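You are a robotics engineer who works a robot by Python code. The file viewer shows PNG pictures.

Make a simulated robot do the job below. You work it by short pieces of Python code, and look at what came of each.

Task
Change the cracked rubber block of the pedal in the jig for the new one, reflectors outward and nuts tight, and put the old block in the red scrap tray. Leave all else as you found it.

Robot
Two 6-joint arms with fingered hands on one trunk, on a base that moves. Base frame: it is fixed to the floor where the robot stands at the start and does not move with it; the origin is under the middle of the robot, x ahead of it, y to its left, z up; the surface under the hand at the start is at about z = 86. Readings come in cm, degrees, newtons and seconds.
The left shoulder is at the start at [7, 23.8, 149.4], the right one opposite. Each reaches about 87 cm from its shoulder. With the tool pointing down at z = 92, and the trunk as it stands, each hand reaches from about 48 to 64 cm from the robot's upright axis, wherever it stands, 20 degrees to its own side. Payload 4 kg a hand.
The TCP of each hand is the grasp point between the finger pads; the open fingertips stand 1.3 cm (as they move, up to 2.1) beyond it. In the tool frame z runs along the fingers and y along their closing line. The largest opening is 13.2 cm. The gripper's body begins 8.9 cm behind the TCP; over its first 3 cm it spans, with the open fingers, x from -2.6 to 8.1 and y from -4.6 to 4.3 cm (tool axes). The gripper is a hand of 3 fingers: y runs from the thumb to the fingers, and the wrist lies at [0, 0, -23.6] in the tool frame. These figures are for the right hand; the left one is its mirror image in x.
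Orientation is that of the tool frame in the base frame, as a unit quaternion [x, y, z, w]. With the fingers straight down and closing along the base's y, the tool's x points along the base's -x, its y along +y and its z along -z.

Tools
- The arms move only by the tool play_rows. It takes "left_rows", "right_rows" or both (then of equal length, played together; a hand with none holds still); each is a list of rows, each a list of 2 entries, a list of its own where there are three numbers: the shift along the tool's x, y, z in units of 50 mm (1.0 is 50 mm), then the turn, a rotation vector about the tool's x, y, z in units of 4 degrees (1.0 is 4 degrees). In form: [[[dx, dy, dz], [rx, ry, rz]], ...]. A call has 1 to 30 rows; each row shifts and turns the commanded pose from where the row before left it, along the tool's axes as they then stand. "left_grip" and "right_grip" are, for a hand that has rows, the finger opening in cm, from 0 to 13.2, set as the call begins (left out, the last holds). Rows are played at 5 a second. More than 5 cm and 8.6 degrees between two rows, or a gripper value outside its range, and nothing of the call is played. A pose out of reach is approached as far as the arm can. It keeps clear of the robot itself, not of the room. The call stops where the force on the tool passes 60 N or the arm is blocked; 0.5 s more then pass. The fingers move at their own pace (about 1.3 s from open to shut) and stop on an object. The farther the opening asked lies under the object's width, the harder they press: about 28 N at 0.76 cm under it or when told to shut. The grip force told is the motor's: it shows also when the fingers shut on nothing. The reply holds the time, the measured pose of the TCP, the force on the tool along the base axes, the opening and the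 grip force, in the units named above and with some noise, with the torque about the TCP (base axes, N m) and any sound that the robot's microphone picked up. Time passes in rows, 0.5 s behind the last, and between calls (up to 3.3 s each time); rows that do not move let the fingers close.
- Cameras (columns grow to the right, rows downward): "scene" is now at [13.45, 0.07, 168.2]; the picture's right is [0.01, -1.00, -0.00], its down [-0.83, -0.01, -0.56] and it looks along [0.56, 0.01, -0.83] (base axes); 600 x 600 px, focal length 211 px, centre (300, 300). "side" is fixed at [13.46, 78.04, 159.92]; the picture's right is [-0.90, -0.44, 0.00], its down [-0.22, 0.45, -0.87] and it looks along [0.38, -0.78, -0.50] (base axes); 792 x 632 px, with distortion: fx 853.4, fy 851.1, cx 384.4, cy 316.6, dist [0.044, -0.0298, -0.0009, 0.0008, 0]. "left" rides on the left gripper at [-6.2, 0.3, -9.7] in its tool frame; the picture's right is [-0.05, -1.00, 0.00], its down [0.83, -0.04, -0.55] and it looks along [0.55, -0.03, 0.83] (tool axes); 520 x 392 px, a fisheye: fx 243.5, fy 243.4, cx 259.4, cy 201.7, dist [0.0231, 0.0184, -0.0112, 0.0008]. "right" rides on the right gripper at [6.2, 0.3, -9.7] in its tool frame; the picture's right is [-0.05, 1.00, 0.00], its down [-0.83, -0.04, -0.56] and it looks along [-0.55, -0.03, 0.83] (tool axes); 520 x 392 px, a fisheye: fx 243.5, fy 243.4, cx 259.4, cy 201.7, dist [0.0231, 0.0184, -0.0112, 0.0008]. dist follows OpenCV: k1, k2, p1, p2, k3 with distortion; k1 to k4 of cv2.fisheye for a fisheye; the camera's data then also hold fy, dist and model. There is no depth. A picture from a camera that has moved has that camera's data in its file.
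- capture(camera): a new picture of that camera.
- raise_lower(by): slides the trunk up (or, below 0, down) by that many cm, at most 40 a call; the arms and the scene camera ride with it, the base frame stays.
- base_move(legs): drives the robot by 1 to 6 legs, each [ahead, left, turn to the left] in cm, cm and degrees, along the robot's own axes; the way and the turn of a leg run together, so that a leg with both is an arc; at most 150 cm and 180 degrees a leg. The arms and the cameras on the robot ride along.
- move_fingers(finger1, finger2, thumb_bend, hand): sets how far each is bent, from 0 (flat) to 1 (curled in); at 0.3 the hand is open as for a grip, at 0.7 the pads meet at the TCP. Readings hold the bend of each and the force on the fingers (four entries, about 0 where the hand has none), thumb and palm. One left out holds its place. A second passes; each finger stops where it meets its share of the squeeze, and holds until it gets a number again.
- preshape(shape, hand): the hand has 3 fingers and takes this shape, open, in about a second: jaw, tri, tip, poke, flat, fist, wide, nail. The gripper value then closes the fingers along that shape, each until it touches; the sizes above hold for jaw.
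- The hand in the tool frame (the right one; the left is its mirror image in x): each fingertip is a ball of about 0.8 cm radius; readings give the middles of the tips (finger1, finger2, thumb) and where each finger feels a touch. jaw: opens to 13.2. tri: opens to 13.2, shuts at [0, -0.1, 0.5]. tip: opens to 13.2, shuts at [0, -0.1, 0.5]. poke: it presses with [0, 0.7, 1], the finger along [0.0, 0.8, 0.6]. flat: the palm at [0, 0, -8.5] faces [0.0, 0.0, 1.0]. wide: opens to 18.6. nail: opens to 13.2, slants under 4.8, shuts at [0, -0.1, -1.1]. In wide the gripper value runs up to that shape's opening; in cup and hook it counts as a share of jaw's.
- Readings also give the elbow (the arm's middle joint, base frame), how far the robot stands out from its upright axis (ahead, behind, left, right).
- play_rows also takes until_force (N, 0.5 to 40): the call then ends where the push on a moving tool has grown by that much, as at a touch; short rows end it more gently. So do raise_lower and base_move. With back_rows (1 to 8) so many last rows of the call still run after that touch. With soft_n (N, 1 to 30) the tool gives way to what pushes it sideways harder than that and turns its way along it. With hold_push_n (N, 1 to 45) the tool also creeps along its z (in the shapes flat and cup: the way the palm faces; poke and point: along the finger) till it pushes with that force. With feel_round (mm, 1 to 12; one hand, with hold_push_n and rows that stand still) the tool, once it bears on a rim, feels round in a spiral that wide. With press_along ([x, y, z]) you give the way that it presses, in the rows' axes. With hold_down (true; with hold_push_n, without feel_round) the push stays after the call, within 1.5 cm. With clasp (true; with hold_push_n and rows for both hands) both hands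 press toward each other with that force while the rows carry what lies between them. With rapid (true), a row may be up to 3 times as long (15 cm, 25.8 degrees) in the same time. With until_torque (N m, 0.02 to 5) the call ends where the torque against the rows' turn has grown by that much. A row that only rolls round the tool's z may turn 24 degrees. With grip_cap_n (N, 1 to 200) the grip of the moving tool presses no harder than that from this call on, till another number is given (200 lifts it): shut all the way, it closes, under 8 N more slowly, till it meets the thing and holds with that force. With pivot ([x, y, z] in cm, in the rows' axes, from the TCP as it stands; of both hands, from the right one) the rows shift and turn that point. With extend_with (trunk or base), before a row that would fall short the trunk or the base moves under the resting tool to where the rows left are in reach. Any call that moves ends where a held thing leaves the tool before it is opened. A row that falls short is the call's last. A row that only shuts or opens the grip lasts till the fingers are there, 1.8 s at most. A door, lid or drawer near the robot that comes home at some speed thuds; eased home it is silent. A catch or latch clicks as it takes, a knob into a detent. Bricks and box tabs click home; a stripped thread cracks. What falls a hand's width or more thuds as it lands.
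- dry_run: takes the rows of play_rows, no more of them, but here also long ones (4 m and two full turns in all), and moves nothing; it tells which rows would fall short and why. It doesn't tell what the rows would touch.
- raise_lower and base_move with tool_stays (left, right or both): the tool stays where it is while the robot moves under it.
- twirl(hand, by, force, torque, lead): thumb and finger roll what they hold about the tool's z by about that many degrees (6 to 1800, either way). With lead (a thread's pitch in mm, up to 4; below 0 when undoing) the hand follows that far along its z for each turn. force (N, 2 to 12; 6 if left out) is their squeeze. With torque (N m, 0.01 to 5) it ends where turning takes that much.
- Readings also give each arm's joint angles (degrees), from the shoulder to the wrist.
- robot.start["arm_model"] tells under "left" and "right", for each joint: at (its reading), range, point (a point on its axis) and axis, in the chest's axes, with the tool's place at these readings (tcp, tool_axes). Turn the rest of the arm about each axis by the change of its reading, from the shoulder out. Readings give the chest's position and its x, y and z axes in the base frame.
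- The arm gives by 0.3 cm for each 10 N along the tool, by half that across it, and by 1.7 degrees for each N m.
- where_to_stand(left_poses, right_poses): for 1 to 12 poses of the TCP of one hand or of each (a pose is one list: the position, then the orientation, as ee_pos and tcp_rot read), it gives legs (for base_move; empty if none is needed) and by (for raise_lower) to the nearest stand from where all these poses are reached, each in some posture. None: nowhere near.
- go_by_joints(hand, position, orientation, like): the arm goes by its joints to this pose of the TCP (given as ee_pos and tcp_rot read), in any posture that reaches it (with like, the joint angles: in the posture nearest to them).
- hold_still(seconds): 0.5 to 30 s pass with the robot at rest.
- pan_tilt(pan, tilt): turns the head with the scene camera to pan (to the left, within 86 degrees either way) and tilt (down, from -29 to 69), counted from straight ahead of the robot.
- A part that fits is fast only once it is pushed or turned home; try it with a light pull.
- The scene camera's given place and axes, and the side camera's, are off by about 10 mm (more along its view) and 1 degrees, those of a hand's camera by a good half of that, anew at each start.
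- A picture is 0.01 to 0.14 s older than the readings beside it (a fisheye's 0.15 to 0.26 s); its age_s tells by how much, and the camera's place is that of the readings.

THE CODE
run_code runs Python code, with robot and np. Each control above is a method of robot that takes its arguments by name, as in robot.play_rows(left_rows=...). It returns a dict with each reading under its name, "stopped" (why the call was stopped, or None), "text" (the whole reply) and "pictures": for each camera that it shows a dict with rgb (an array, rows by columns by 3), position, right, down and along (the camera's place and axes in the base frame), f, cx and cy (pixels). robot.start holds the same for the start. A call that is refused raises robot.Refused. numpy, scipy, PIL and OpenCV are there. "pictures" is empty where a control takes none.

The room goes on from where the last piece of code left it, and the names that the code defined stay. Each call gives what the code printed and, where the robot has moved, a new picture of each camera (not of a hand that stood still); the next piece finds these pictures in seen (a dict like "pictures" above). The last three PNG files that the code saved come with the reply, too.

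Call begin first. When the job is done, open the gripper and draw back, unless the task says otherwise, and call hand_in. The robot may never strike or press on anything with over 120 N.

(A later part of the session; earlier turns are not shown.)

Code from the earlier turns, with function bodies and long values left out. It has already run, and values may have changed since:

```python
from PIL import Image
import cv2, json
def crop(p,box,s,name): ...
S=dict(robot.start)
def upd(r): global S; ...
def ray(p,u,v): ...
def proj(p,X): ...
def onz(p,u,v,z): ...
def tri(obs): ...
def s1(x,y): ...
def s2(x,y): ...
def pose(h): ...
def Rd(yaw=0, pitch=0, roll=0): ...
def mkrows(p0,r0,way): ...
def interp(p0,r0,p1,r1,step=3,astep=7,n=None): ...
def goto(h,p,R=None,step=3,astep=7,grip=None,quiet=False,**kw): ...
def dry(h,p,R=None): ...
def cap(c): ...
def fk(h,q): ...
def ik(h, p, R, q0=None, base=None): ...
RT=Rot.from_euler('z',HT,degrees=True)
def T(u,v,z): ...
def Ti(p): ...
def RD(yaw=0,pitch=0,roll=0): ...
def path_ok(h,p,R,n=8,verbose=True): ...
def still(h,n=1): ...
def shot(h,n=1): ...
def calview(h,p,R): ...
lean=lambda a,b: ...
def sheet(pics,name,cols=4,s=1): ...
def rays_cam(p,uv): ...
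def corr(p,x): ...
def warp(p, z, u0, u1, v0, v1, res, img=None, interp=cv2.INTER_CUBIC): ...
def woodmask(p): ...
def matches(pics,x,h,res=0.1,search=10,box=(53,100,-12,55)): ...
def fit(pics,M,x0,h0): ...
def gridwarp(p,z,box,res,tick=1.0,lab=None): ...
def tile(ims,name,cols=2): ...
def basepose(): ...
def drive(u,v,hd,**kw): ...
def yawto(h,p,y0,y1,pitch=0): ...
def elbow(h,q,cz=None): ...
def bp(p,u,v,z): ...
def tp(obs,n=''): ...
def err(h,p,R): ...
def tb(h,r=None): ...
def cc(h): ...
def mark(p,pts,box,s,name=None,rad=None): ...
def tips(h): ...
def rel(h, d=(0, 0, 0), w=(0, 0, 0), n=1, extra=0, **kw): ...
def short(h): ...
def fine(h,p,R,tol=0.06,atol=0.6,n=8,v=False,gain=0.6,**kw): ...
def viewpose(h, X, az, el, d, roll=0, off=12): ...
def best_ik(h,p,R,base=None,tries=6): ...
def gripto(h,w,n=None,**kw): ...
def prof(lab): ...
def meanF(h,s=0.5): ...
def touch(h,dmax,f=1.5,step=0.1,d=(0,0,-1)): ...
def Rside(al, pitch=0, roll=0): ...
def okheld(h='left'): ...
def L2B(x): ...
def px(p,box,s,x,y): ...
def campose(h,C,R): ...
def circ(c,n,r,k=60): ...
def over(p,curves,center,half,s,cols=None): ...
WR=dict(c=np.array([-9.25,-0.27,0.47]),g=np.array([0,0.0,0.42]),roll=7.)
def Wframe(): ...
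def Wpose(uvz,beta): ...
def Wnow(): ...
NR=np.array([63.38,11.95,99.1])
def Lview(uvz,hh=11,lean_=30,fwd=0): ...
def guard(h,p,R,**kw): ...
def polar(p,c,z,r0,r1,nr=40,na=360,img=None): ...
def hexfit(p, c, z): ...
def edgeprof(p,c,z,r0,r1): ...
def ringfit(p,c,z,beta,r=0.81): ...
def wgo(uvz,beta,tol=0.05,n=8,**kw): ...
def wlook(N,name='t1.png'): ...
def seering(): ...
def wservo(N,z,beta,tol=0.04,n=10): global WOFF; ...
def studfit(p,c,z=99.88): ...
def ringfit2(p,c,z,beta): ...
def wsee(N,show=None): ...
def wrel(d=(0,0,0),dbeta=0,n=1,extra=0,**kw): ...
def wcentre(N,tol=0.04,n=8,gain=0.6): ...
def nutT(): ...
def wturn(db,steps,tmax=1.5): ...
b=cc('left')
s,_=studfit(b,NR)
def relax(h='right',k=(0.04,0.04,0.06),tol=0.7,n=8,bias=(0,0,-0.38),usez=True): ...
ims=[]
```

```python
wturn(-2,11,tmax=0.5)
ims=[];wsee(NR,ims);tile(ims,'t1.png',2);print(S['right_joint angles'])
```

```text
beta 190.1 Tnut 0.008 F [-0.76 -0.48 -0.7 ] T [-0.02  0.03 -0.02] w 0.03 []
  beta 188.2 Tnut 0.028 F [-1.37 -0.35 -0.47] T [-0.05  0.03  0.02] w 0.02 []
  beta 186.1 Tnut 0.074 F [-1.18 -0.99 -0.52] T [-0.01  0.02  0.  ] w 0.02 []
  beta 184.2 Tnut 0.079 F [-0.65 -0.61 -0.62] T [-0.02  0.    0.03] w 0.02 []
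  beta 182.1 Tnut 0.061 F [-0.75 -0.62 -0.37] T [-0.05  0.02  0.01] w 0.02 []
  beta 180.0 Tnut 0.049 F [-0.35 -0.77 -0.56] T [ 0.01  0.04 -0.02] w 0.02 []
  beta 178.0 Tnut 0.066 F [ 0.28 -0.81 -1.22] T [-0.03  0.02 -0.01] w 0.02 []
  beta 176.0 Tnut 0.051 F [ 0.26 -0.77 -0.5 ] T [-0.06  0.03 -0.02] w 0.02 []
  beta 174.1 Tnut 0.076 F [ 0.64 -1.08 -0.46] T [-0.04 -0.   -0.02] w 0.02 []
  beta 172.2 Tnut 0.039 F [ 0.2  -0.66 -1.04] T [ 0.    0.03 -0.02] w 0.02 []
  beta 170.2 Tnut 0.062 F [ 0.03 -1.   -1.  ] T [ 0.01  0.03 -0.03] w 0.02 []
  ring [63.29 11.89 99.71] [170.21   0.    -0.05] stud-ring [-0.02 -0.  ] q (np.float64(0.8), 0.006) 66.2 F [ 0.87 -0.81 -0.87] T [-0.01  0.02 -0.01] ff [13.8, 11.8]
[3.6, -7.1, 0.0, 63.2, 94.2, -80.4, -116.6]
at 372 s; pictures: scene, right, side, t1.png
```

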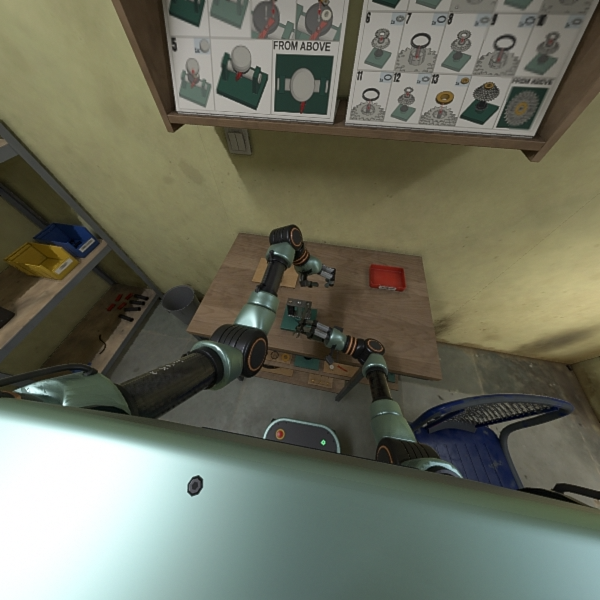

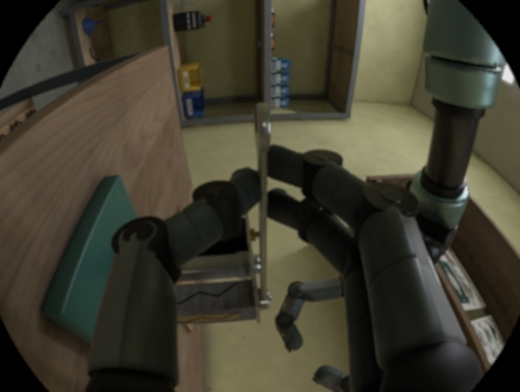

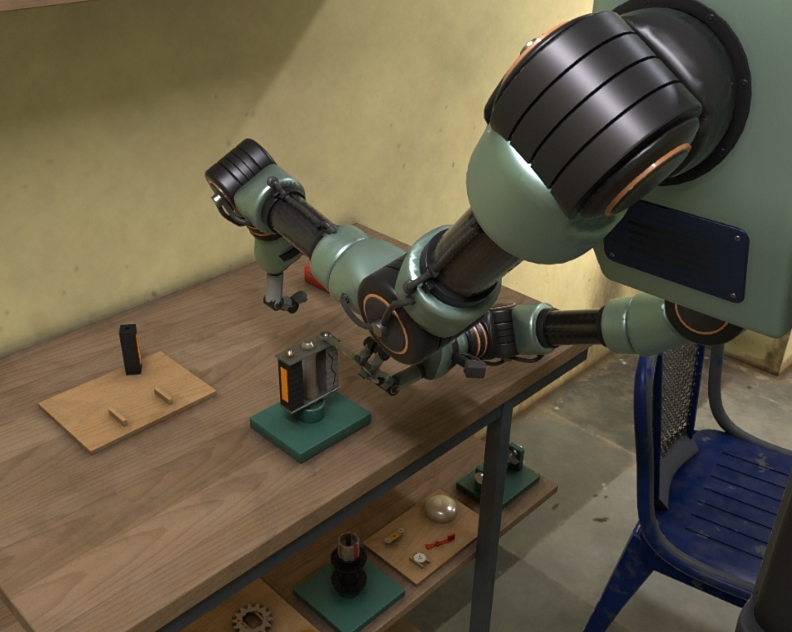

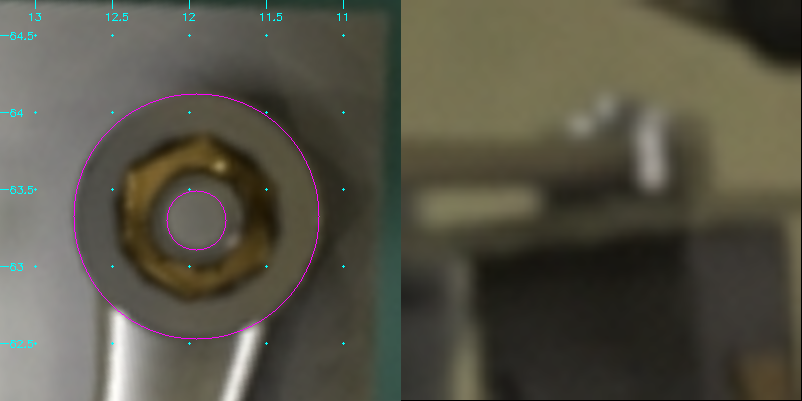

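```python
wturn(5.5,4,tmax=0.5)
wrel(dbeta=-1.5,n=2)
relax()
r=wrel((0,0,1.8),n=9,until_force=2.5);tb('right',r)
wsee(NR)
print(S['left_joint angles'])
a=cc('right');mark(a,[pose('right')[0]+pose('right')[1].apply(WR['c'])],(210,80,320,330),4,'t2.png')
```

```text
beta 175.7 Tnut 0.052 F [ 1.72 -0.83 -0.41] T [-0.01  0.05 -0.02] w 0.02 []
  beta 181.0 Tnut -0.015 F [ 3.07  0.13 -0.12] T [ 0.01  0.01 -0.02] w 0.02 []
  beta 186.7 Tnut -0.012 F [ 2.33  0.51 -0.09] T [0. 0. 0.] w 0.02 []
  beta 192.0 Tnut -0.082 F [ 3.12  1.06 -0.35] T [ 0.01  0.03 -0.06] w 0.02 []
  relax F [2.61 0.57 0.35]
  relax F [-0.19  0.03 -0.06]
right t 381.5 uvz [54.18  9.87 99.77] ypr [10.07  1.69 97.01] F [ 1.24  0.38 -0.6 ] T [-0.03  0.04 -0.02] w 0.04 g 28.1 ff [14.7, 11.8, 0.0, 0.0, 27.4, 0.1]
  STOPPED: stopped in row 3 (right hand): the force on the tool changed by as much as was asked; the commanded pose now lies on the row's line, as far along as the tool got
  >> right_touch: [[1.26, 0.17, 0.39], [-1.14, 0.09, 0.38], [-0.04, -0.31, 0.41]]
  >> stopped in row 3 (right hand): the force on the tool changed by as much as was asked; the commanded pose now lies on the row's line, as far along as the tool got
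right t 381.5 uvz [54.18  9.87 99.77] ypr [10.07  1.69 97.01] F [ 1.24  0.38 -0.6 ] T [-0.03  0.04 -0.02] w 0.04 g 28.1 ff [14.7, 11.8, 0.0, 0.0, 27.4, 0.1]
  STOPPED: stopped in row 3 (right hand): the force on the tool changed by as much as was asked; the commanded pose now lies on the row's line, as far along as the tool got
  >> right_touch: [[1.26, 0.17, 0.39], [-1.14, 0.09, 0.38], [-0.04, -0.31, 0.41]]
  >> stopped in row 3 (right hand): the force on the tool changed by as much as was asked; the commanded pose now lies on the row's line, as far along as the tool got
  ring [63.2  11.97 99.81] [190.58   0.07   0.01] stud-ring [-0.02 -0.  ] q (np.float64(0.799), 0.001) 66.9 F [ 1.73  0.3  -1.25] T [-0.04  0.06  0.  ] ff [14.5, 11.8]
[34.4, -14.7, 0.0, 66.1, 17.1, -92.4, -82.3]
at 382 s; pictures: scene, right, side, t2.png
```

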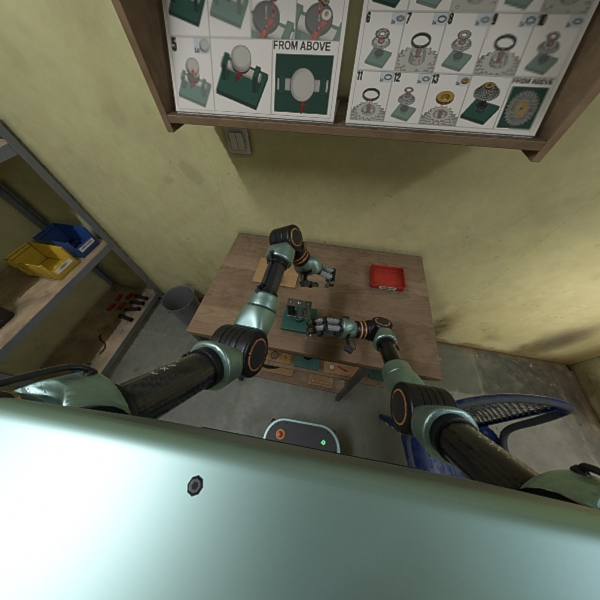

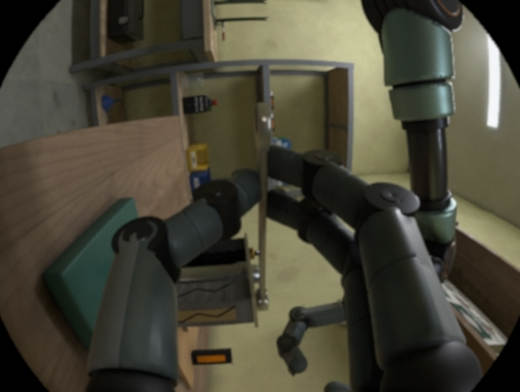

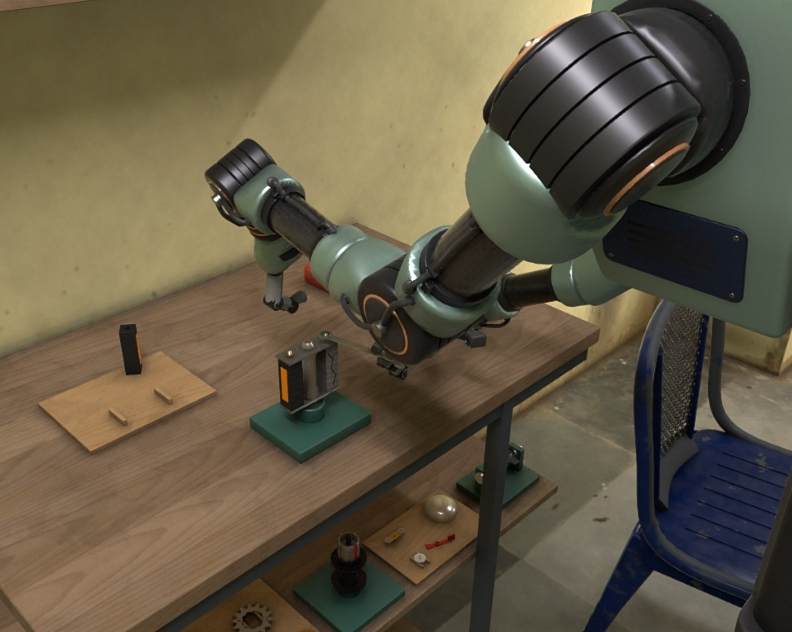

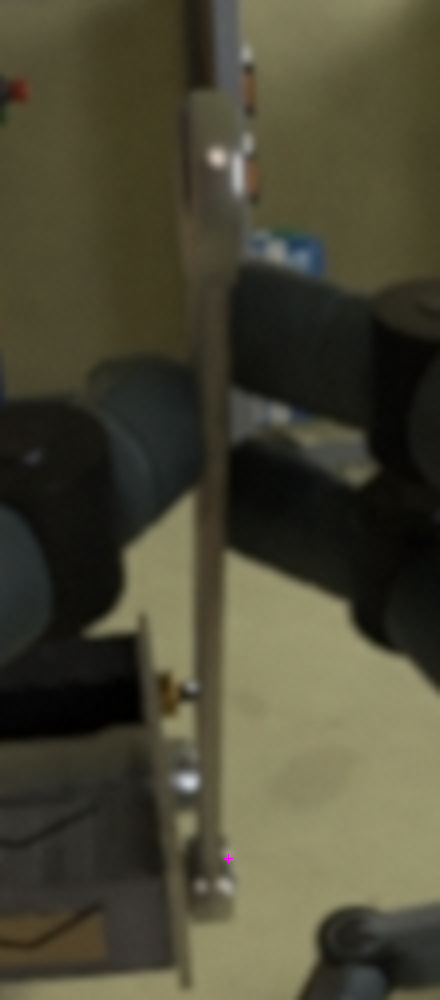

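```python
ims=[]
relax(usez=False,tol=0.5)
for i in range(4):
    wrel((0,0,0.2),dbeta=0.8*(-1)**i,n=2)
    d,F=wsee(NR,ims)
    if np.hypot(F[0],F[1])>0.7:relax(usez=False,tol=0.5,n=3)
tile(ims,'t1.png',4)
```

```text
relax F [2.01 0.49 0.  ]
  relax F [-0.88 -0.24  0.  ]
  relax F [-1.27  0.01  0.  ]
  relax F [-1.02 -0.71  0.  ]
  relax F [-1.35 -0.56  0.  ]
  relax F [0.89 0.24 0.  ]
  relax F [1.86 0.03 0.  ]
  relax F [-0.27 -0.01  0.  ]
  ring [63.26 12.01 99.79] [191.34  -0.3   -0.13] stud-ring [-0.03 -0.  ] q (np.float64(0.8), 0.0) 67.0 F [-2.85 -0.16 -1.47] T [-0.07  0.12 -0.02] ff [15.3, 10.9]
  relax F [-3.    0.18  0.  ]
  relax F [1.13 1.   0.  ]
  relax F [-0.82  0.43  0.  ]
  ring [ 63.33  12.01 100.2 ] [190.42   0.07   0.17] stud-ring [-0.06  0.01] q (np.float64(0.759), 0.001) 68.1 F [ 3.63  0.52 -2.31] T [-0.05  0.1  -0.02] ff [16.6, 10.5]
  relax F [4.12 0.63 0.  ]
  relax F [0.11 0.16 0.  ]
  ring [ 63.23  12.05 100.43] [191.31   0.19  -0.15] stud-ring [-0.05 -0.07] q (np.float64(0.792), 0.006) 62.0 F [ 0.    0.17 -0.36] T [-0.01 -0.   -0.02] ff [14.0, 12.5]
  ring [ 63.39  12.13 100.65] [190.83  -0.01  -0.15] stud-ring [-0.06 -0.16] q (np.float64(0.796), 0.004) 63.8 F [ 0.07  0.21 -0.46] T [-0.02 -0.01  0.03] ff [14.0, 12.5]
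at 402 s; pictures: scene, right, side, t1.png
```

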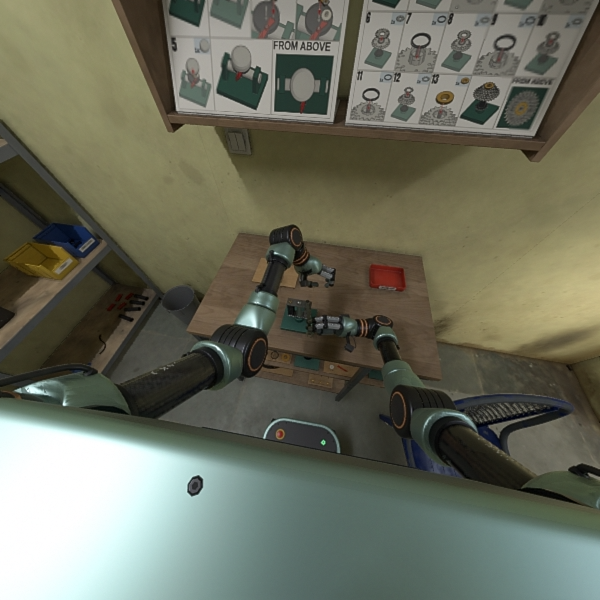

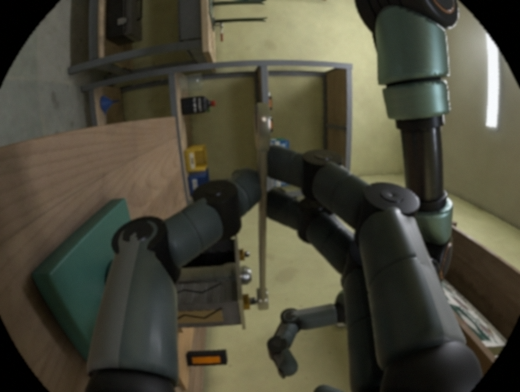

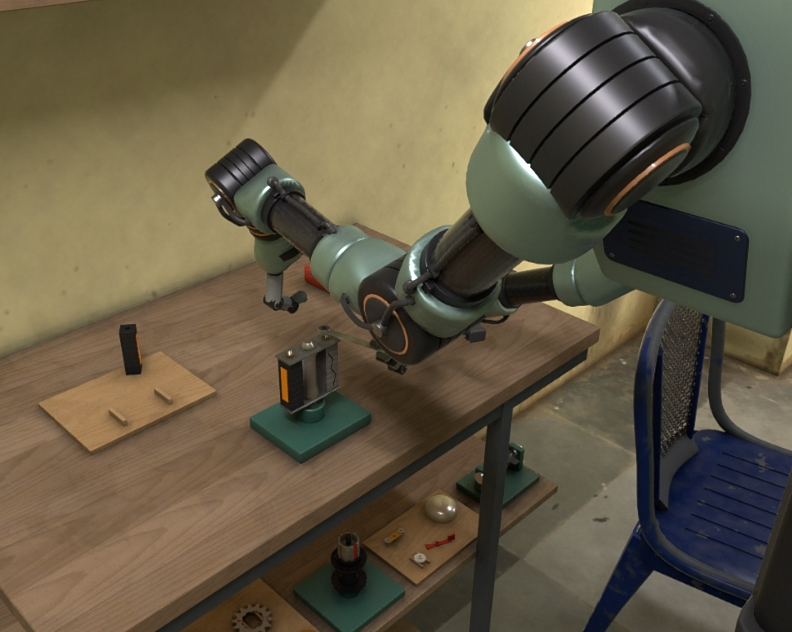

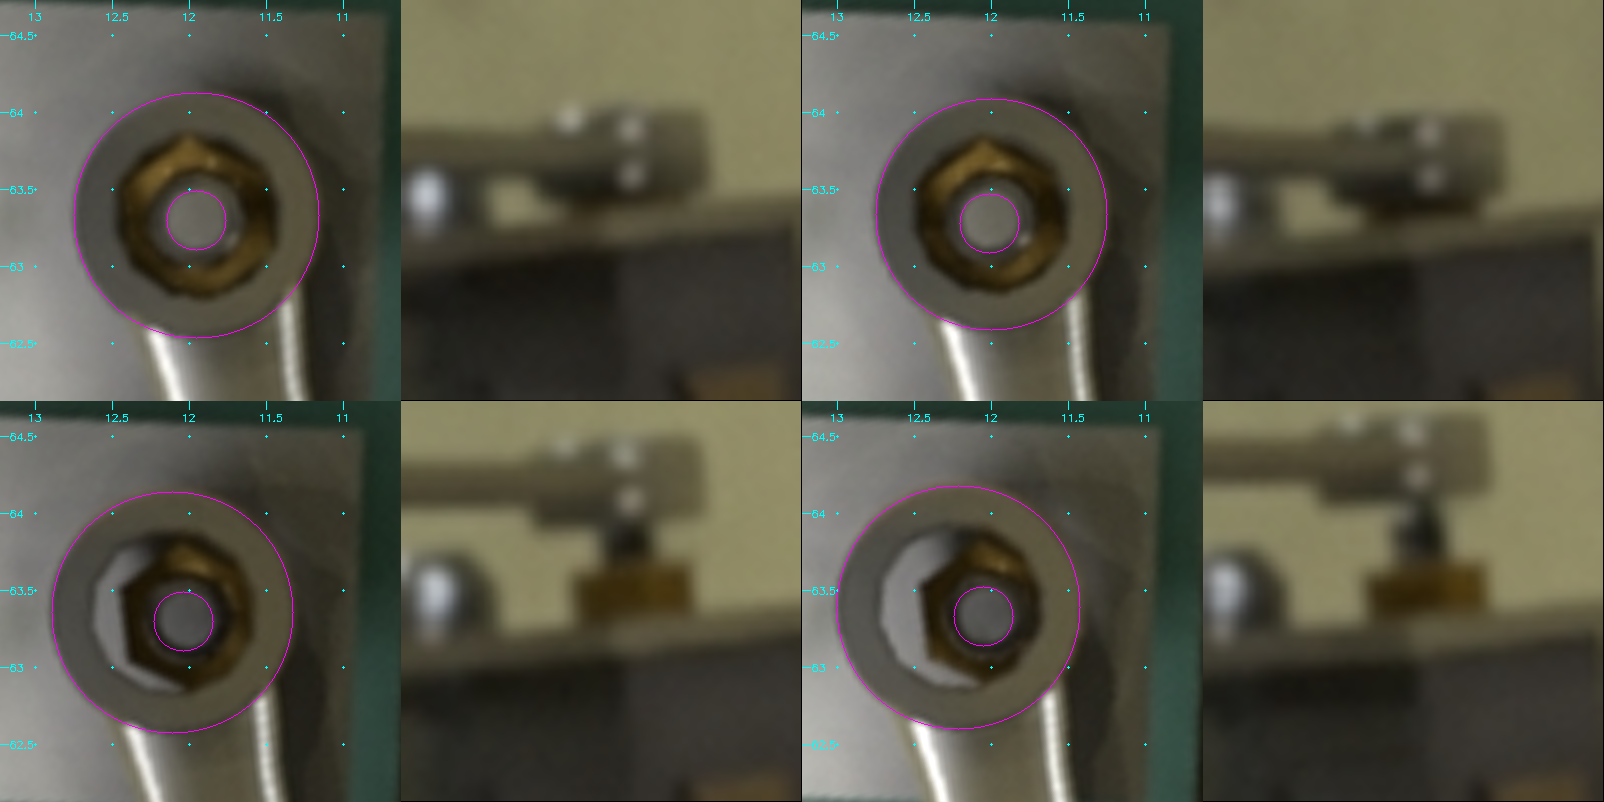

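```python
WR['c']=np.array([-9.27,-0.5,0.47])
wrel((0,0,1.5),n=4)
p,R=Wpose((64,2,103),180);guard('right',p,R,step=2)
goto('left',T(69,22,107),lean(5,-15)*RD(-180))
goto('left',T(68,30,106),RD(-90))
drive(6,-3,0)
r=upd(robot.raise_lower(by=2));tb('left',r)
upd(robot.preshape(shape='tip',hand='left'))
gripto('left',1.5,8);print(S['left_joint angles'])
r=gripto('left',0,8,grip_cap_n=6);tb('left',r);print(S['left_fingertips'],S['left_bend'])
c1=cc('left')
try:
    r=upd(robot.twirl(hand='left',by=90));print(r['text'])
except Exception as ex:print('refused',ex)
mark(c1,tips('left'),(160,110,380,290),4,'t1.png',0.8)
```

```text
right t 407.7 uvz [ 54.64   1.51 103.01] ypr [-0.93  2.9  96.61] F [ 0.03 -1.14 -0.1 ] T [0.04 0.02 0.03] w 0.04 g 28.5 ff [13.9, 12.4, 0.1, 0.0, 26.9, 0.0]
  >> right_touch: [[1.23, 0.21, 0.4], [-1.01, 0.07, 0.37], [0.05, -0.28, 0.37]]
left t 410.0 uvz [ 69.11  21.87 107.07] ypr [-179.78   -4.91   14.98] F [ 0.16  0.15 -0.4 ] T [0.03 0.01 0.  ] w 2.57 g 0.1 ff [0.0, 0.0, 0.0, 0.0, 0.0, 0.0]
  >> right_touch: [[1.16, 0.23, 0.43], [-1.05, 0.13, 0.31], [0.02, -0.36, 0.42]]
left t 413.4 uvz [ 67.87  30.21 106.16] ypr [-90.09   0.07   0.09] F [0.32 0.31 0.2 ] T [0.01 0.01 0.03] w 2.57 g 0.1 ff [0.0, 0.0, 0.0, 0.0, 0.0, 0.0]
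  >> right_touch: [[1.15, 0.15, 0.41], [-1.12, 0.13, 0.45], [0.0, -0.31, 0.33]]
base [ 5.74 -3.    0.2 ] None chest [4.89, -4.76, 143.42]
left t 416.1 uvz [ 63.69  19.34 108.09] ypr [-90.25  -0.     0.  ] F [ 0.18 -0.26 -0.2 ] T [ 0.01 -0.01  0.01] w 2.57 g 0.1 ff [0.0, 0.1, 0.0, 0.1, 0.0, 0.1]
  >> right_touch: [[1.19, 0.22, 0.41], [-1.13, 0.1, 0.4], [0.06, -0.29, 0.41]]
[35.1, -2.0, 0.0, 80.5, -1.8, -115.5, 0.1]
left t 423.2 uvz [ 63.71  19.37 108.13] ypr [-90.25  -0.     0.  ] F [ 0.18 -0.26  0.4 ] T [ 0.   -0.01  0.  ] w 0.01 g 5.9 ff [0.0, 0.0, 0.0, 0.0, 0.1, 0.1]
  >> left_mean force: [0.06, -0.02, -0.08]
  >> right_mean force: [0.11, -0.06, -0.43]
  >> right_touch: [[1.22, 0.14, 0.38], [-1.15, 0.12, 0.43], [0.07, -0.29, 0.35]]
[[-1.25, 0.27, 0.51], [1.16, 0.43, 0.37], [-0.06, -0.36, 0.28]] [0.72, 0.72, 0.7]
time_s: 425.8
left_ee_pos: [66.59, -0.1, 108.13]
left_tcp_rot: [0.805, 0.593, 0.0, 0.0]
left_contact_force: [0.3, -0.3, 0.1]
left_mean force: [-0.14, -0.16, -0.02]
left_wrist_torque: [0.02, 0.03, 0.04]
left_width: 0.01
left_grip_force: 8.7
left_shape: tip
left_bend: [0.72, 0.72, 0.7]
left_finger forces: [0.1, 0.1, 0.1, 0.1, 0.0, 0.0]
left_fingertips: [[-1.22, 0.29, 0.38], [1.16, 0.43, 0.37], [-0.06, -0.36, 0.28]]
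left_joint angles: [35.1, -2.0, 0.0, 80.5, -1.8, -115.5, 0.1]
left_elbow: [37.72, 8.69, 120.87]
right_ee_pos: [45.63, -23.47, 104.95]
right_tcp_rot: [0.085, 0.66, 0.735, 0.133]
right_contact_force: [-0.1, 0.7, -0.4]
right_mean force: [0.05, -0.11, -0.45]
right_wrist_torque: [0.01, 0.0, 0.01]
right_width: 0.04
right_grip_force: 28.7
right_shape: jaw
right_bend: [0.71, 0.71, 0.7]
right_finger forces: [13.8, 12.4, 0.0, 0.0, 26.8, 0.1]
right_fingertips: [[1.21, 0.7, 0.47], [-1.24, 0.68, 0.5], [-0.02, -0.82, 0.3]]
right_touch: [[1.29, 0.16, 0.25], [-1.16, 0.1, 0.43], [0.07, -0.31, 0.46]]
right_joint angles: [9.0, 7.0, 0.0, 63.9, 102.9, -94.4, -109.6]
right_elbow: [11.07, -35.18, 114.53]
trunk travel left (down, up): [-90.0, 4.0]
robot x, y, heading: [4.63, -4.53, -16.8]
stands out: [62.8, 25.1, 29.4, 33.9]
chest position: [5.02, -4.72, 145.45]
chest axes: [[0.9566, -0.2913, -0.0027], [0.2913, 0.9566, 0.0002], [0.0025, -0.0009, 1.0]]
head pan, tilt: [9.9, 54.9]
fingers rolled: 0.0
strokes: 0
stopped: the jaws are shut, and hold nothing
at 426 s; pictures: scene, right, left, side, t1.png
```

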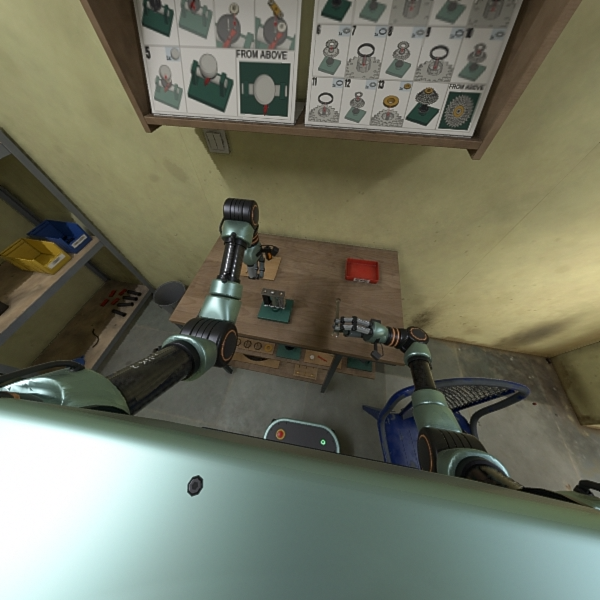

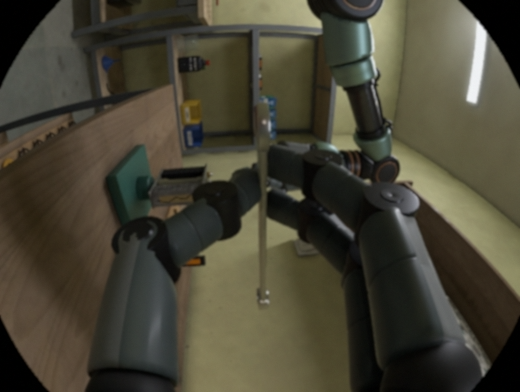

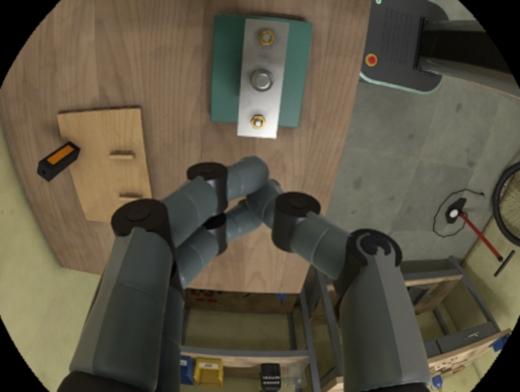

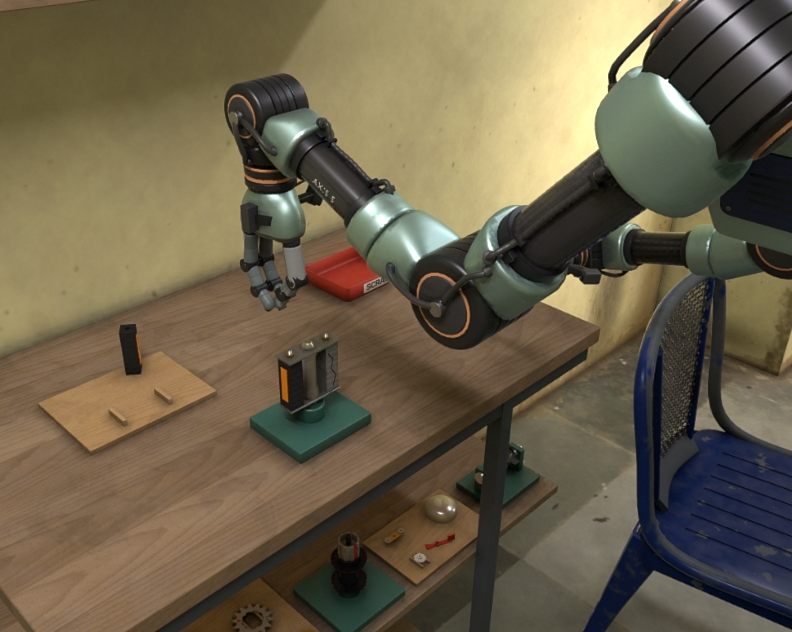

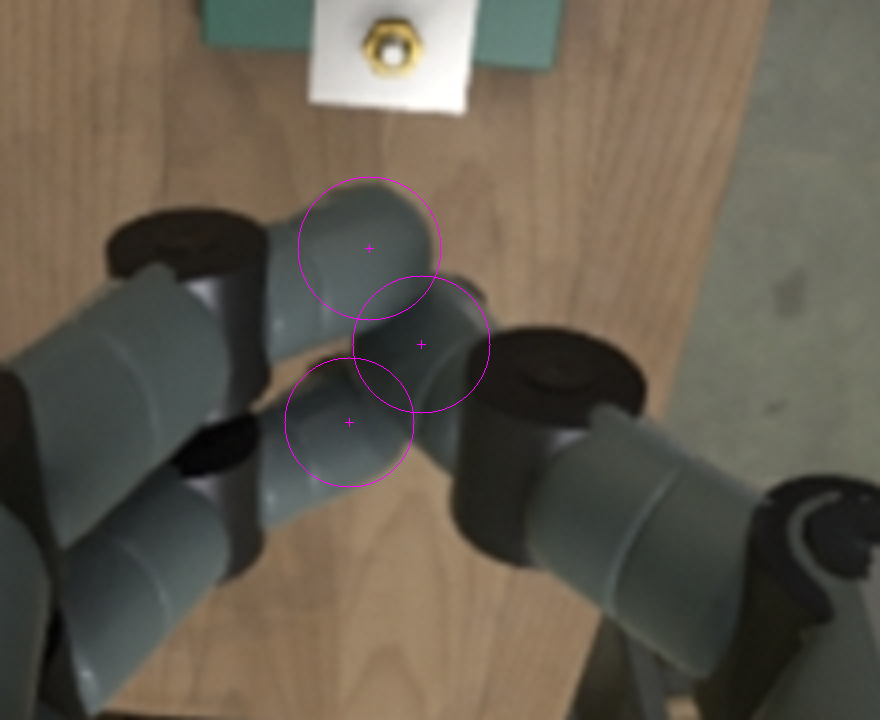

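```python
def Rview(N,az=60,el=8,d=17,off=3):
    return viewpose('right',T(*N),az,el,d,roll=-90,off=off)
for roll in (90,-90):
    p,R=viewpose('right',T(*NR),60,8,17,roll=roll,off=3);print(roll,Ti(p),Ti(R.apply([1,0,0])),Ti(R.apply([0,1,0])))
p,R=Rview(NR+[0,0,0.4])
print(Ti(p+R.apply(WR['c'])))
if R.apply([0,1,0])[2]>0.9 and path_ok('right',p,R)<0.3:
    guard('right',p,R,step=2)
gripto('left',1.6,6)
def Lpose(uvz,yaw,off=(0.6,0,0.45)):
    R=RD(yaw);return T(*uvz)-R.apply(off),R
p,R=Lpose((NR[0],NR[1],102),-140)
print(path_ok('left',p,R))
guard('left',p+[0,0,2],R,quiet=True);guard('left',p,R,step=1)
upd(robot.hold_still(seconds=.5))
a=cc('right');b=cc('left')
mark(b,[T(NR[0],NR[1],99.36),T(NR[0],NR[1],99.88)]+list(tips('left')),(190,100,330,240),6,'t1.png')
Image.fromarray(np.rot90(over(a,[[T(NR[0],NR[1],99.88)],tips('left')],T(NR[0],NR[1],100.5),70,6))).save('t2.png')
```

```text
90 [ 55.07   8.81 100.37] [ 0.84 -0.54  0.01] [-0.07 -0.12 -0.99]
-90 [64.87  3.06 99.78] [-0.89  0.45  0.01] [0.07 0.12 0.99]
[73.3  -0.8  99.55]
ik [  18.39   -9.55    0.     52.24   83.46  -56.09 -107.  ] 0.0
right t 434.8 uvz [ 64.84   3.01 100.3 ] ypr [-26.99  -0.43  81.96] F [-0.19 -0.06 -0.4 ] T [ 0.03 -0.01  0.01] w 0.03 g 27.7 ff [13.7, 12.6, 0.1, 0.0, 26.7, 0.0]
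  >> right_touch: [[1.21, 0.05, 0.35], [-1.14, 0.09, 0.44], [-0.04, -0.29, 0.29]]
ik [  31.94  -12.26    0.     73.23  -10.8  -105.5   -46.43] 0.0
1.157127747916258e-11
left t 442.9 uvz [ 63.03  11.5  102.31] ypr [-139.82   -0.11    0.02] F [-0.67 -0.2   0.1 ] T [-0.04 -0.07  0.01] w 1.51 g 0.2 ff [0.0, 0.1, 0.0, 0.0, 0.0, 0.1]
  >> right_touch: [[1.29, 0.14, 0.37], [-1.12, 0.07, 0.45], [0.02, -0.29, 0.36]]
at 443 s; pictures: scene, right, left, side, t1.png, t2.png
```

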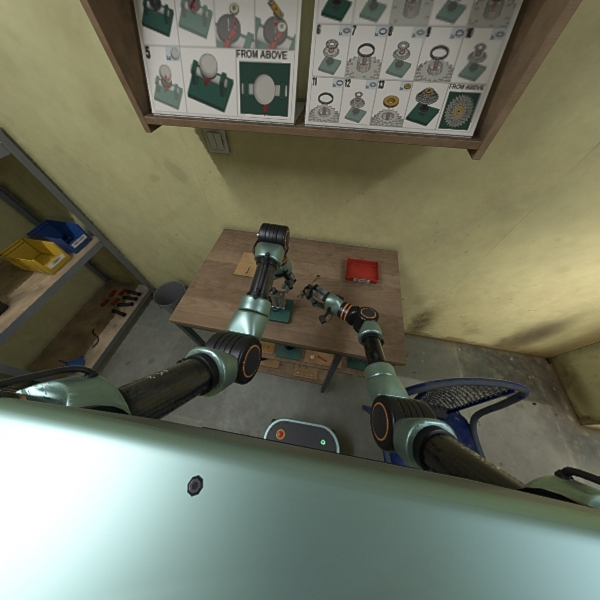

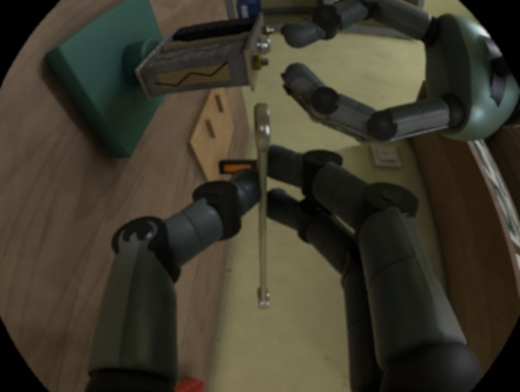

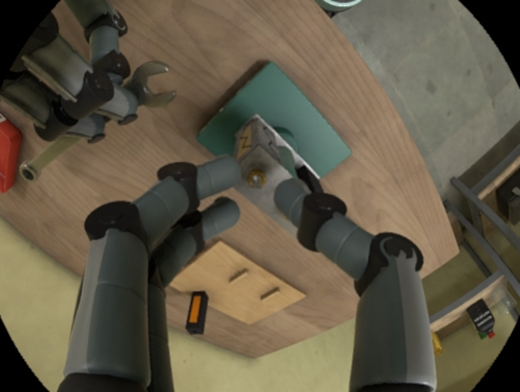

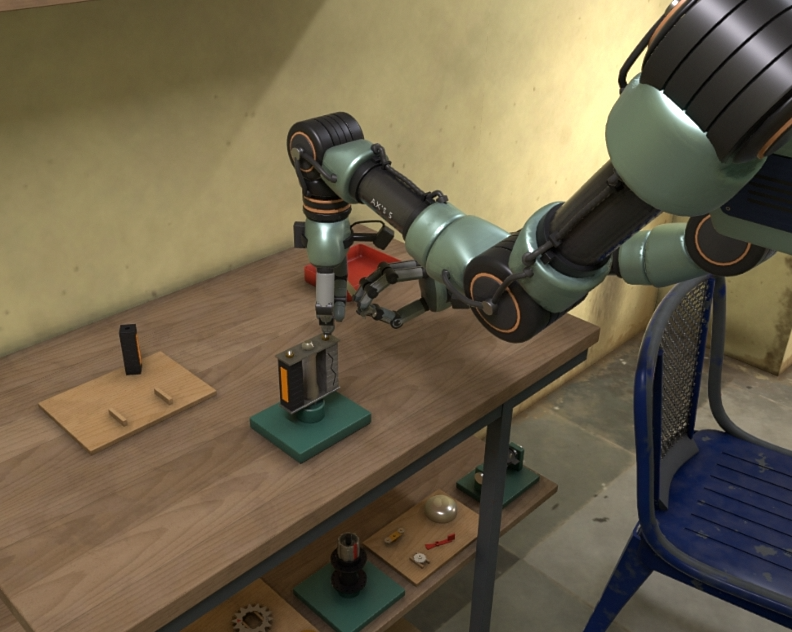

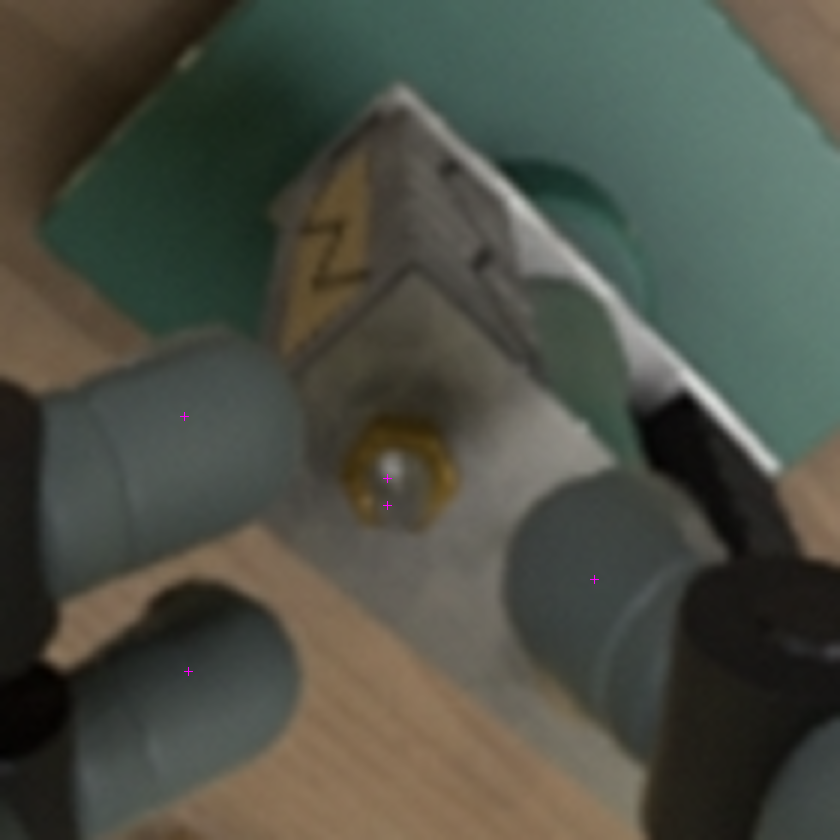

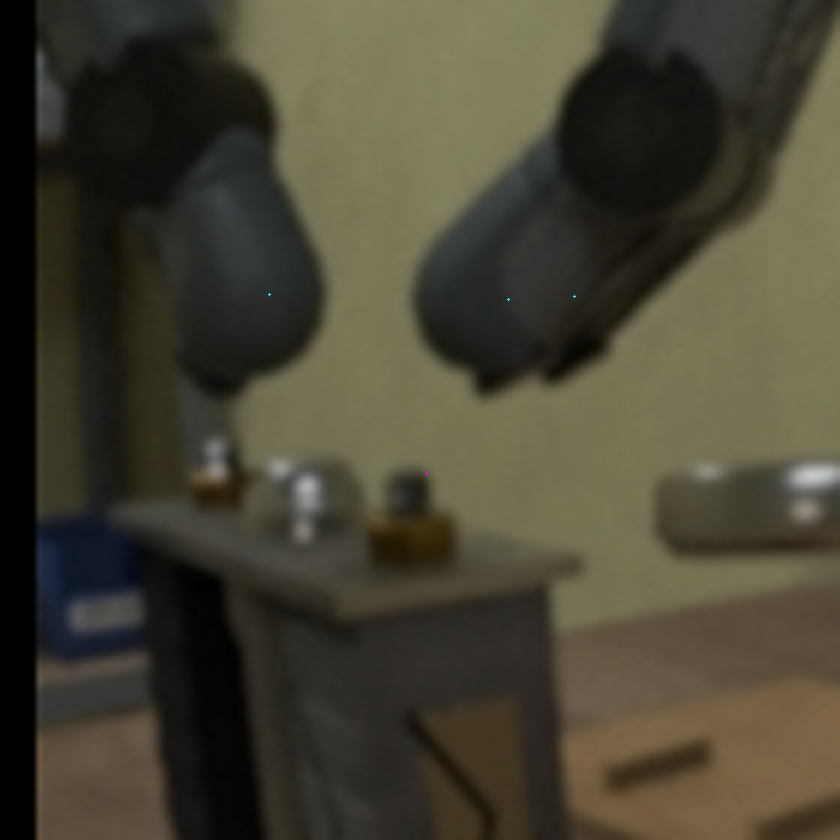

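```python
from scipy.optimize import minimize
def brass(p):
    im=np.asarray(p['rgb']).astype(np.float32)
    return np.clip(((im[...,0]-im[...,2])/(im[...,0]+im[...,2]+12)-0.2)/0.25,0,1)
def hexpts(c,th,z,r=0.577):
    a=np.radians(th+60*np.arange(6));return RT.apply(np.stack([c[0]+r*np.cos(a),c[1]+r*np.sin(a),np.full(6,z)],1))
def render_nut(p,c,th,zb,org,n,ss=4,studtop=99.88):
    im=np.zeros((n*ss,n*ss),np.uint8)
    def poly(P_,val):
        q=((proj(p,P_)-org+.5)*ss-.5)*16;h=cv2.convexHull(np.round(q).astype(np.int32));cv2.fillConvexPoly(im,h,val,cv2.LINE_AA,4)
    poly(np.r_[hexpts(c,th,zb),hexpts(c,th,zb+0.48)],255)
    up=[0,0,1]
    poly(np.r_[circ(T(c[0],c[1],zb+0.48),up,0.29,16),circ(T(c[0],c[1],max(studtop,zb+0.48)),up,0.25,16)],0)
    return cv2.GaussianBlur(cv2.resize(im.astype(np.float32)/255,(n,n),interpolation=cv2.INTER_AREA),(0,0),0.9)
def nutfit(p,c,zb,th0=None,studtop=99.88,n=44,show=None):
    org=np.round(proj(p,T(c[0],c[1],zb+.3))[0]-n/2).astype(int)
    B=brass(p)[org[1]:org[1]+n,org[0]:org[0]+n]
    def cost(y):return float(((render_nut(p,y[:2],y[2]*100,zb,org,n,studtop=studtop)-B)**2).sum())
    best=None
    for t in ([0,20,40] if th0 is None else [th0]):
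        y0=np.array([c[0],c[1],t/100]);s=minimize(cost,y0,method='Nelder-Mead',options=dict(initial_simplex=y0+np.r_[np.zeros((1,3)),np.eye(3)*0.12],xatol=.003,fatol=.02))
        if best is None or s.fun<best.fun:best=s
    y=best.x
    if show is not None:
        im=cv2.resize(np.asarray(p['rgb']).astype(np.uint8)[org[1]-10:org[1]+n+10,org[0]-10:org[0]+n+10],None,fx=5,fy=5,interpolation=cv2.INTER_CUBIC)
        q=(proj(p,hexpts(y[:2],y[2]*100,zb+.48))-org+10.5)*5-.5;cv2.polylines(im,[np.round(q).astype(np.int32)],True,(255,0,255),1);show.append(im)
    return y[:2],(y[2]*100)%60,round(best.fun,1)
OFF=np.array([0.6,0,0.45])
def lturn(dy,dz=0,off=None,step=8,rapid=False,**kw):
    off=OFF if off is None else np.array(off)
    n=int(np.ceil(abs(dy)/step))
    rs=[];
    while n>0:
        k=min(n,30);rs.append(k);n-=k
    N_=sum(rs)
    for k in rs:
        rows=[[[0,0,float(-dz/N_/5)],[0,0,float(-dy/N_/4)]]]*k
        r=upd(robot.play_rows(left_rows=rows,pivot=[float(x) for x in off],**kw))
        if r['stopped'] or 'out of reach' in r['text']:tb('left',r);break
    return r
def Lnow(off=None):
    p,R=pose('left');return Ti(p+R.apply(OFF if off is None else off)),short('left')[3:]
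rel('left',(0,0,-0.7),n=2)
ims=[];obs=[]
for dy in (-60,60,60,60):
    lturn(dy);upd(robot.hold_still(seconds=.5));b=cc('left')
    c,th,e=nutfit(b,NR,98.88,show=ims);p,R=pose('left')
    t=R.inv().apply(T(c[0],c[1],99.36)-p);obs.append((short('left')[3],t));print(Lnow(),'nut',c,round(th,1),e,'tool',t,S['left_joint angles'])
tile(ims,'t1.png',4)
```

```text
(array([ 63.5 ,  12.06, 101.18]), array([159.91,  -0.29,  -0.22])) nut [63.4  11.88] 56.9 37.0 tool [0.56 0.21 2.27] [30.7, -11.5, 0.0, 74.4, -10.3, -105.0, -106.9]
(array([ 63.46,  11.95, 101.42]), array([-139.93,   -0.27,   -0.18])) nut [63.43 12.07] 53.7 30.9 tool [ 0.64 -0.1   2.51] [31.3, -12.3, 0.0, 73.4, -11.1, -104.8, -46.4]
(array([ 63.52,  11.93, 101.21]), array([-79.97,  -0.1 ,   0.24])) nut [63.2  12.13] 48.1 119.7 tool [ 0.85 -0.29  2.3 ] [32.1, -12.4, 0.0, 72.0, -11.1, -104.0, 13.9]
(array([ 63.28,  11.87, 101.2 ]), array([-20.2 ,   0.25,  -0.04])) nut [63.13 12.01] 47.5 24.5 tool [0.79 0.09 2.29] [32.8, -11.7, 0.0, 71.1, -10.0, -103.8, 73.8]
at 454 s; pictures: scene, left, side, t1.png
```

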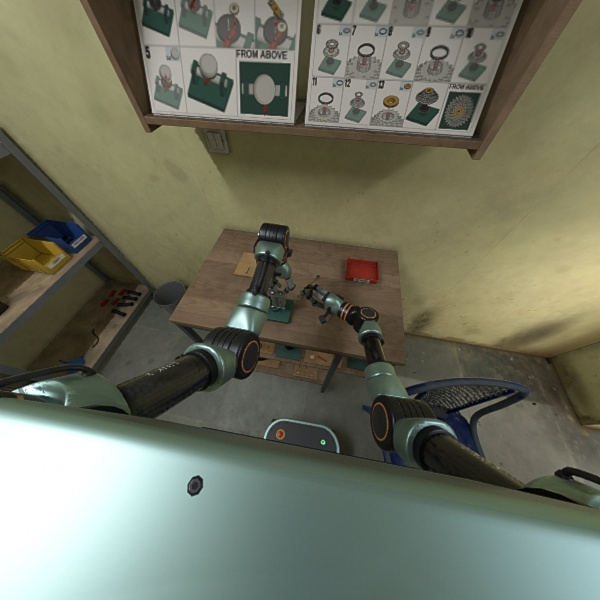

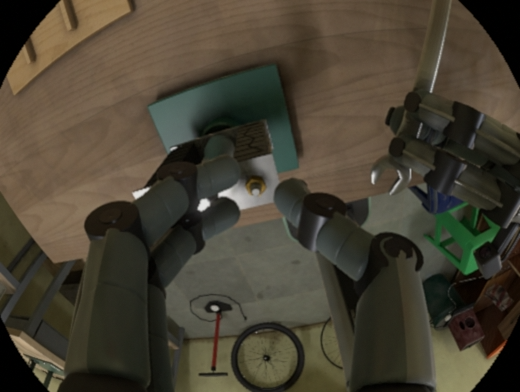

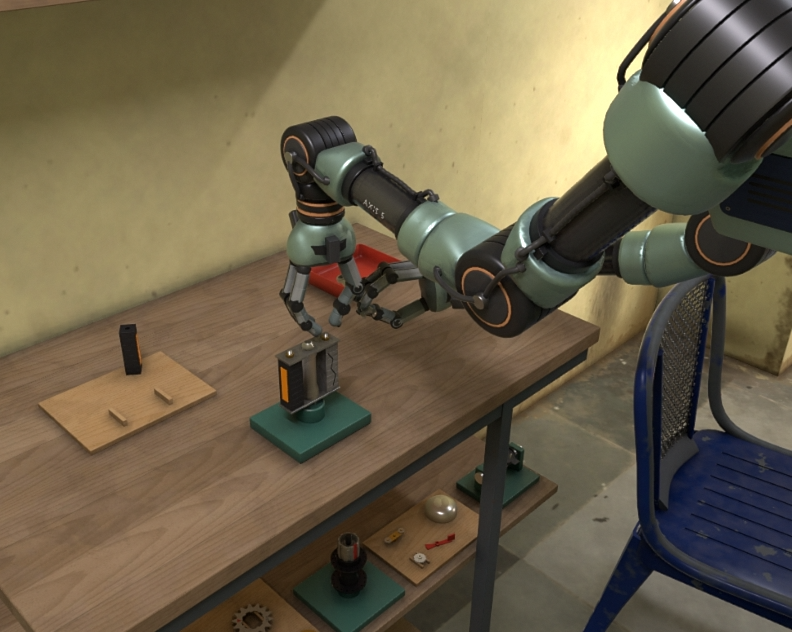

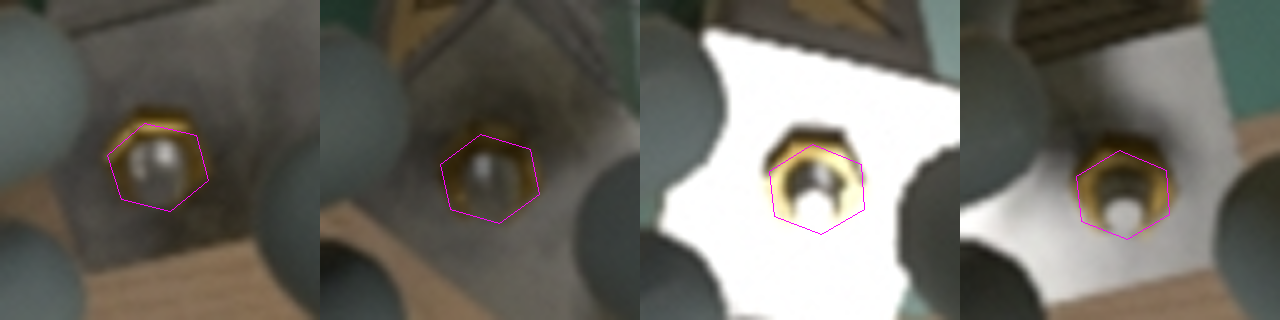

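```python
def both(N,name='t1.png',ret=False):
    a=cc('right');b=cc('left')
    i1=mark(b,[],(205,140,315,240),5)
    i2=np.ascontiguousarray(np.rot90(over(a,[],T(N[0],N[1],99.9),42,6)))
    if ret:return [i1,i2]
    tile([i1,i2],name,2)
lturn(-120)
ims=[]
r=touch('left',2.0,1.5,0.1);print(S.get('left_touch'),S['left_finger forces'],Lnow())
rel('left',(0,0,0.12),n=1);print(meanF('left'),Lnow())
ims+=both(NR,ret=True)
r=gripto('left',0,9,grip_cap_n=8);tb('left',r);print(S['left_fingertips'])
ims+=both(NR,ret=True);tile(ims,'t1.png',2)
```

```text
touch [ 63.    11.49 100.39] F [ 0.08  0.39 -0.02] stopped in row 14 (left hand): the force on the tool changed by as much as was asked; the commanded pose now lies on the row's line, as far along as the tool got
[None, None, [0.29, -1.97, 1.49]] [0.1, 0.1, 0.0, 0.0, 0.2, 0.1] (array([63.48, 11.86, 99.94]), array([-140.16,   -0.11,    0.02]))
[ 0.21 -0.1  -0.2 ] (array([ 63.43,  11.86, 100.02]), array([-140.16,   -0.11,    0.02]))
left t 464.8 uvz [ 63.04  11.5  100.68] ypr [-140.16   -0.11    0.02] F [-1.15  0.69  0.8 ] T [-0.01 -0.01 -0.03] w 0.0 g 4.6 ff [0.0, 2.8, 0.0, 0.0, 3.6, 0.0]
  >> left_mean force: [-0.45, 0.41, 0.42]
  >> left_touch: [-, [0.88, 0.39, 1.1], [0.41, -0.21, 0.74]]
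  >> right_mean force: [0.13, -0.04, -0.41]
  >> right_touch: [[1.23, 0.18, 0.41], [-1.1, 0.13, 0.38], [0.04, -0.21, 0.45]]
[[-1.16, 0.48, 0.27], [1.16, 0.59, 0.55], [-0.01, -0.7, 0.41]]
at 465 s; pictures: scene, left, side, t1.png
```

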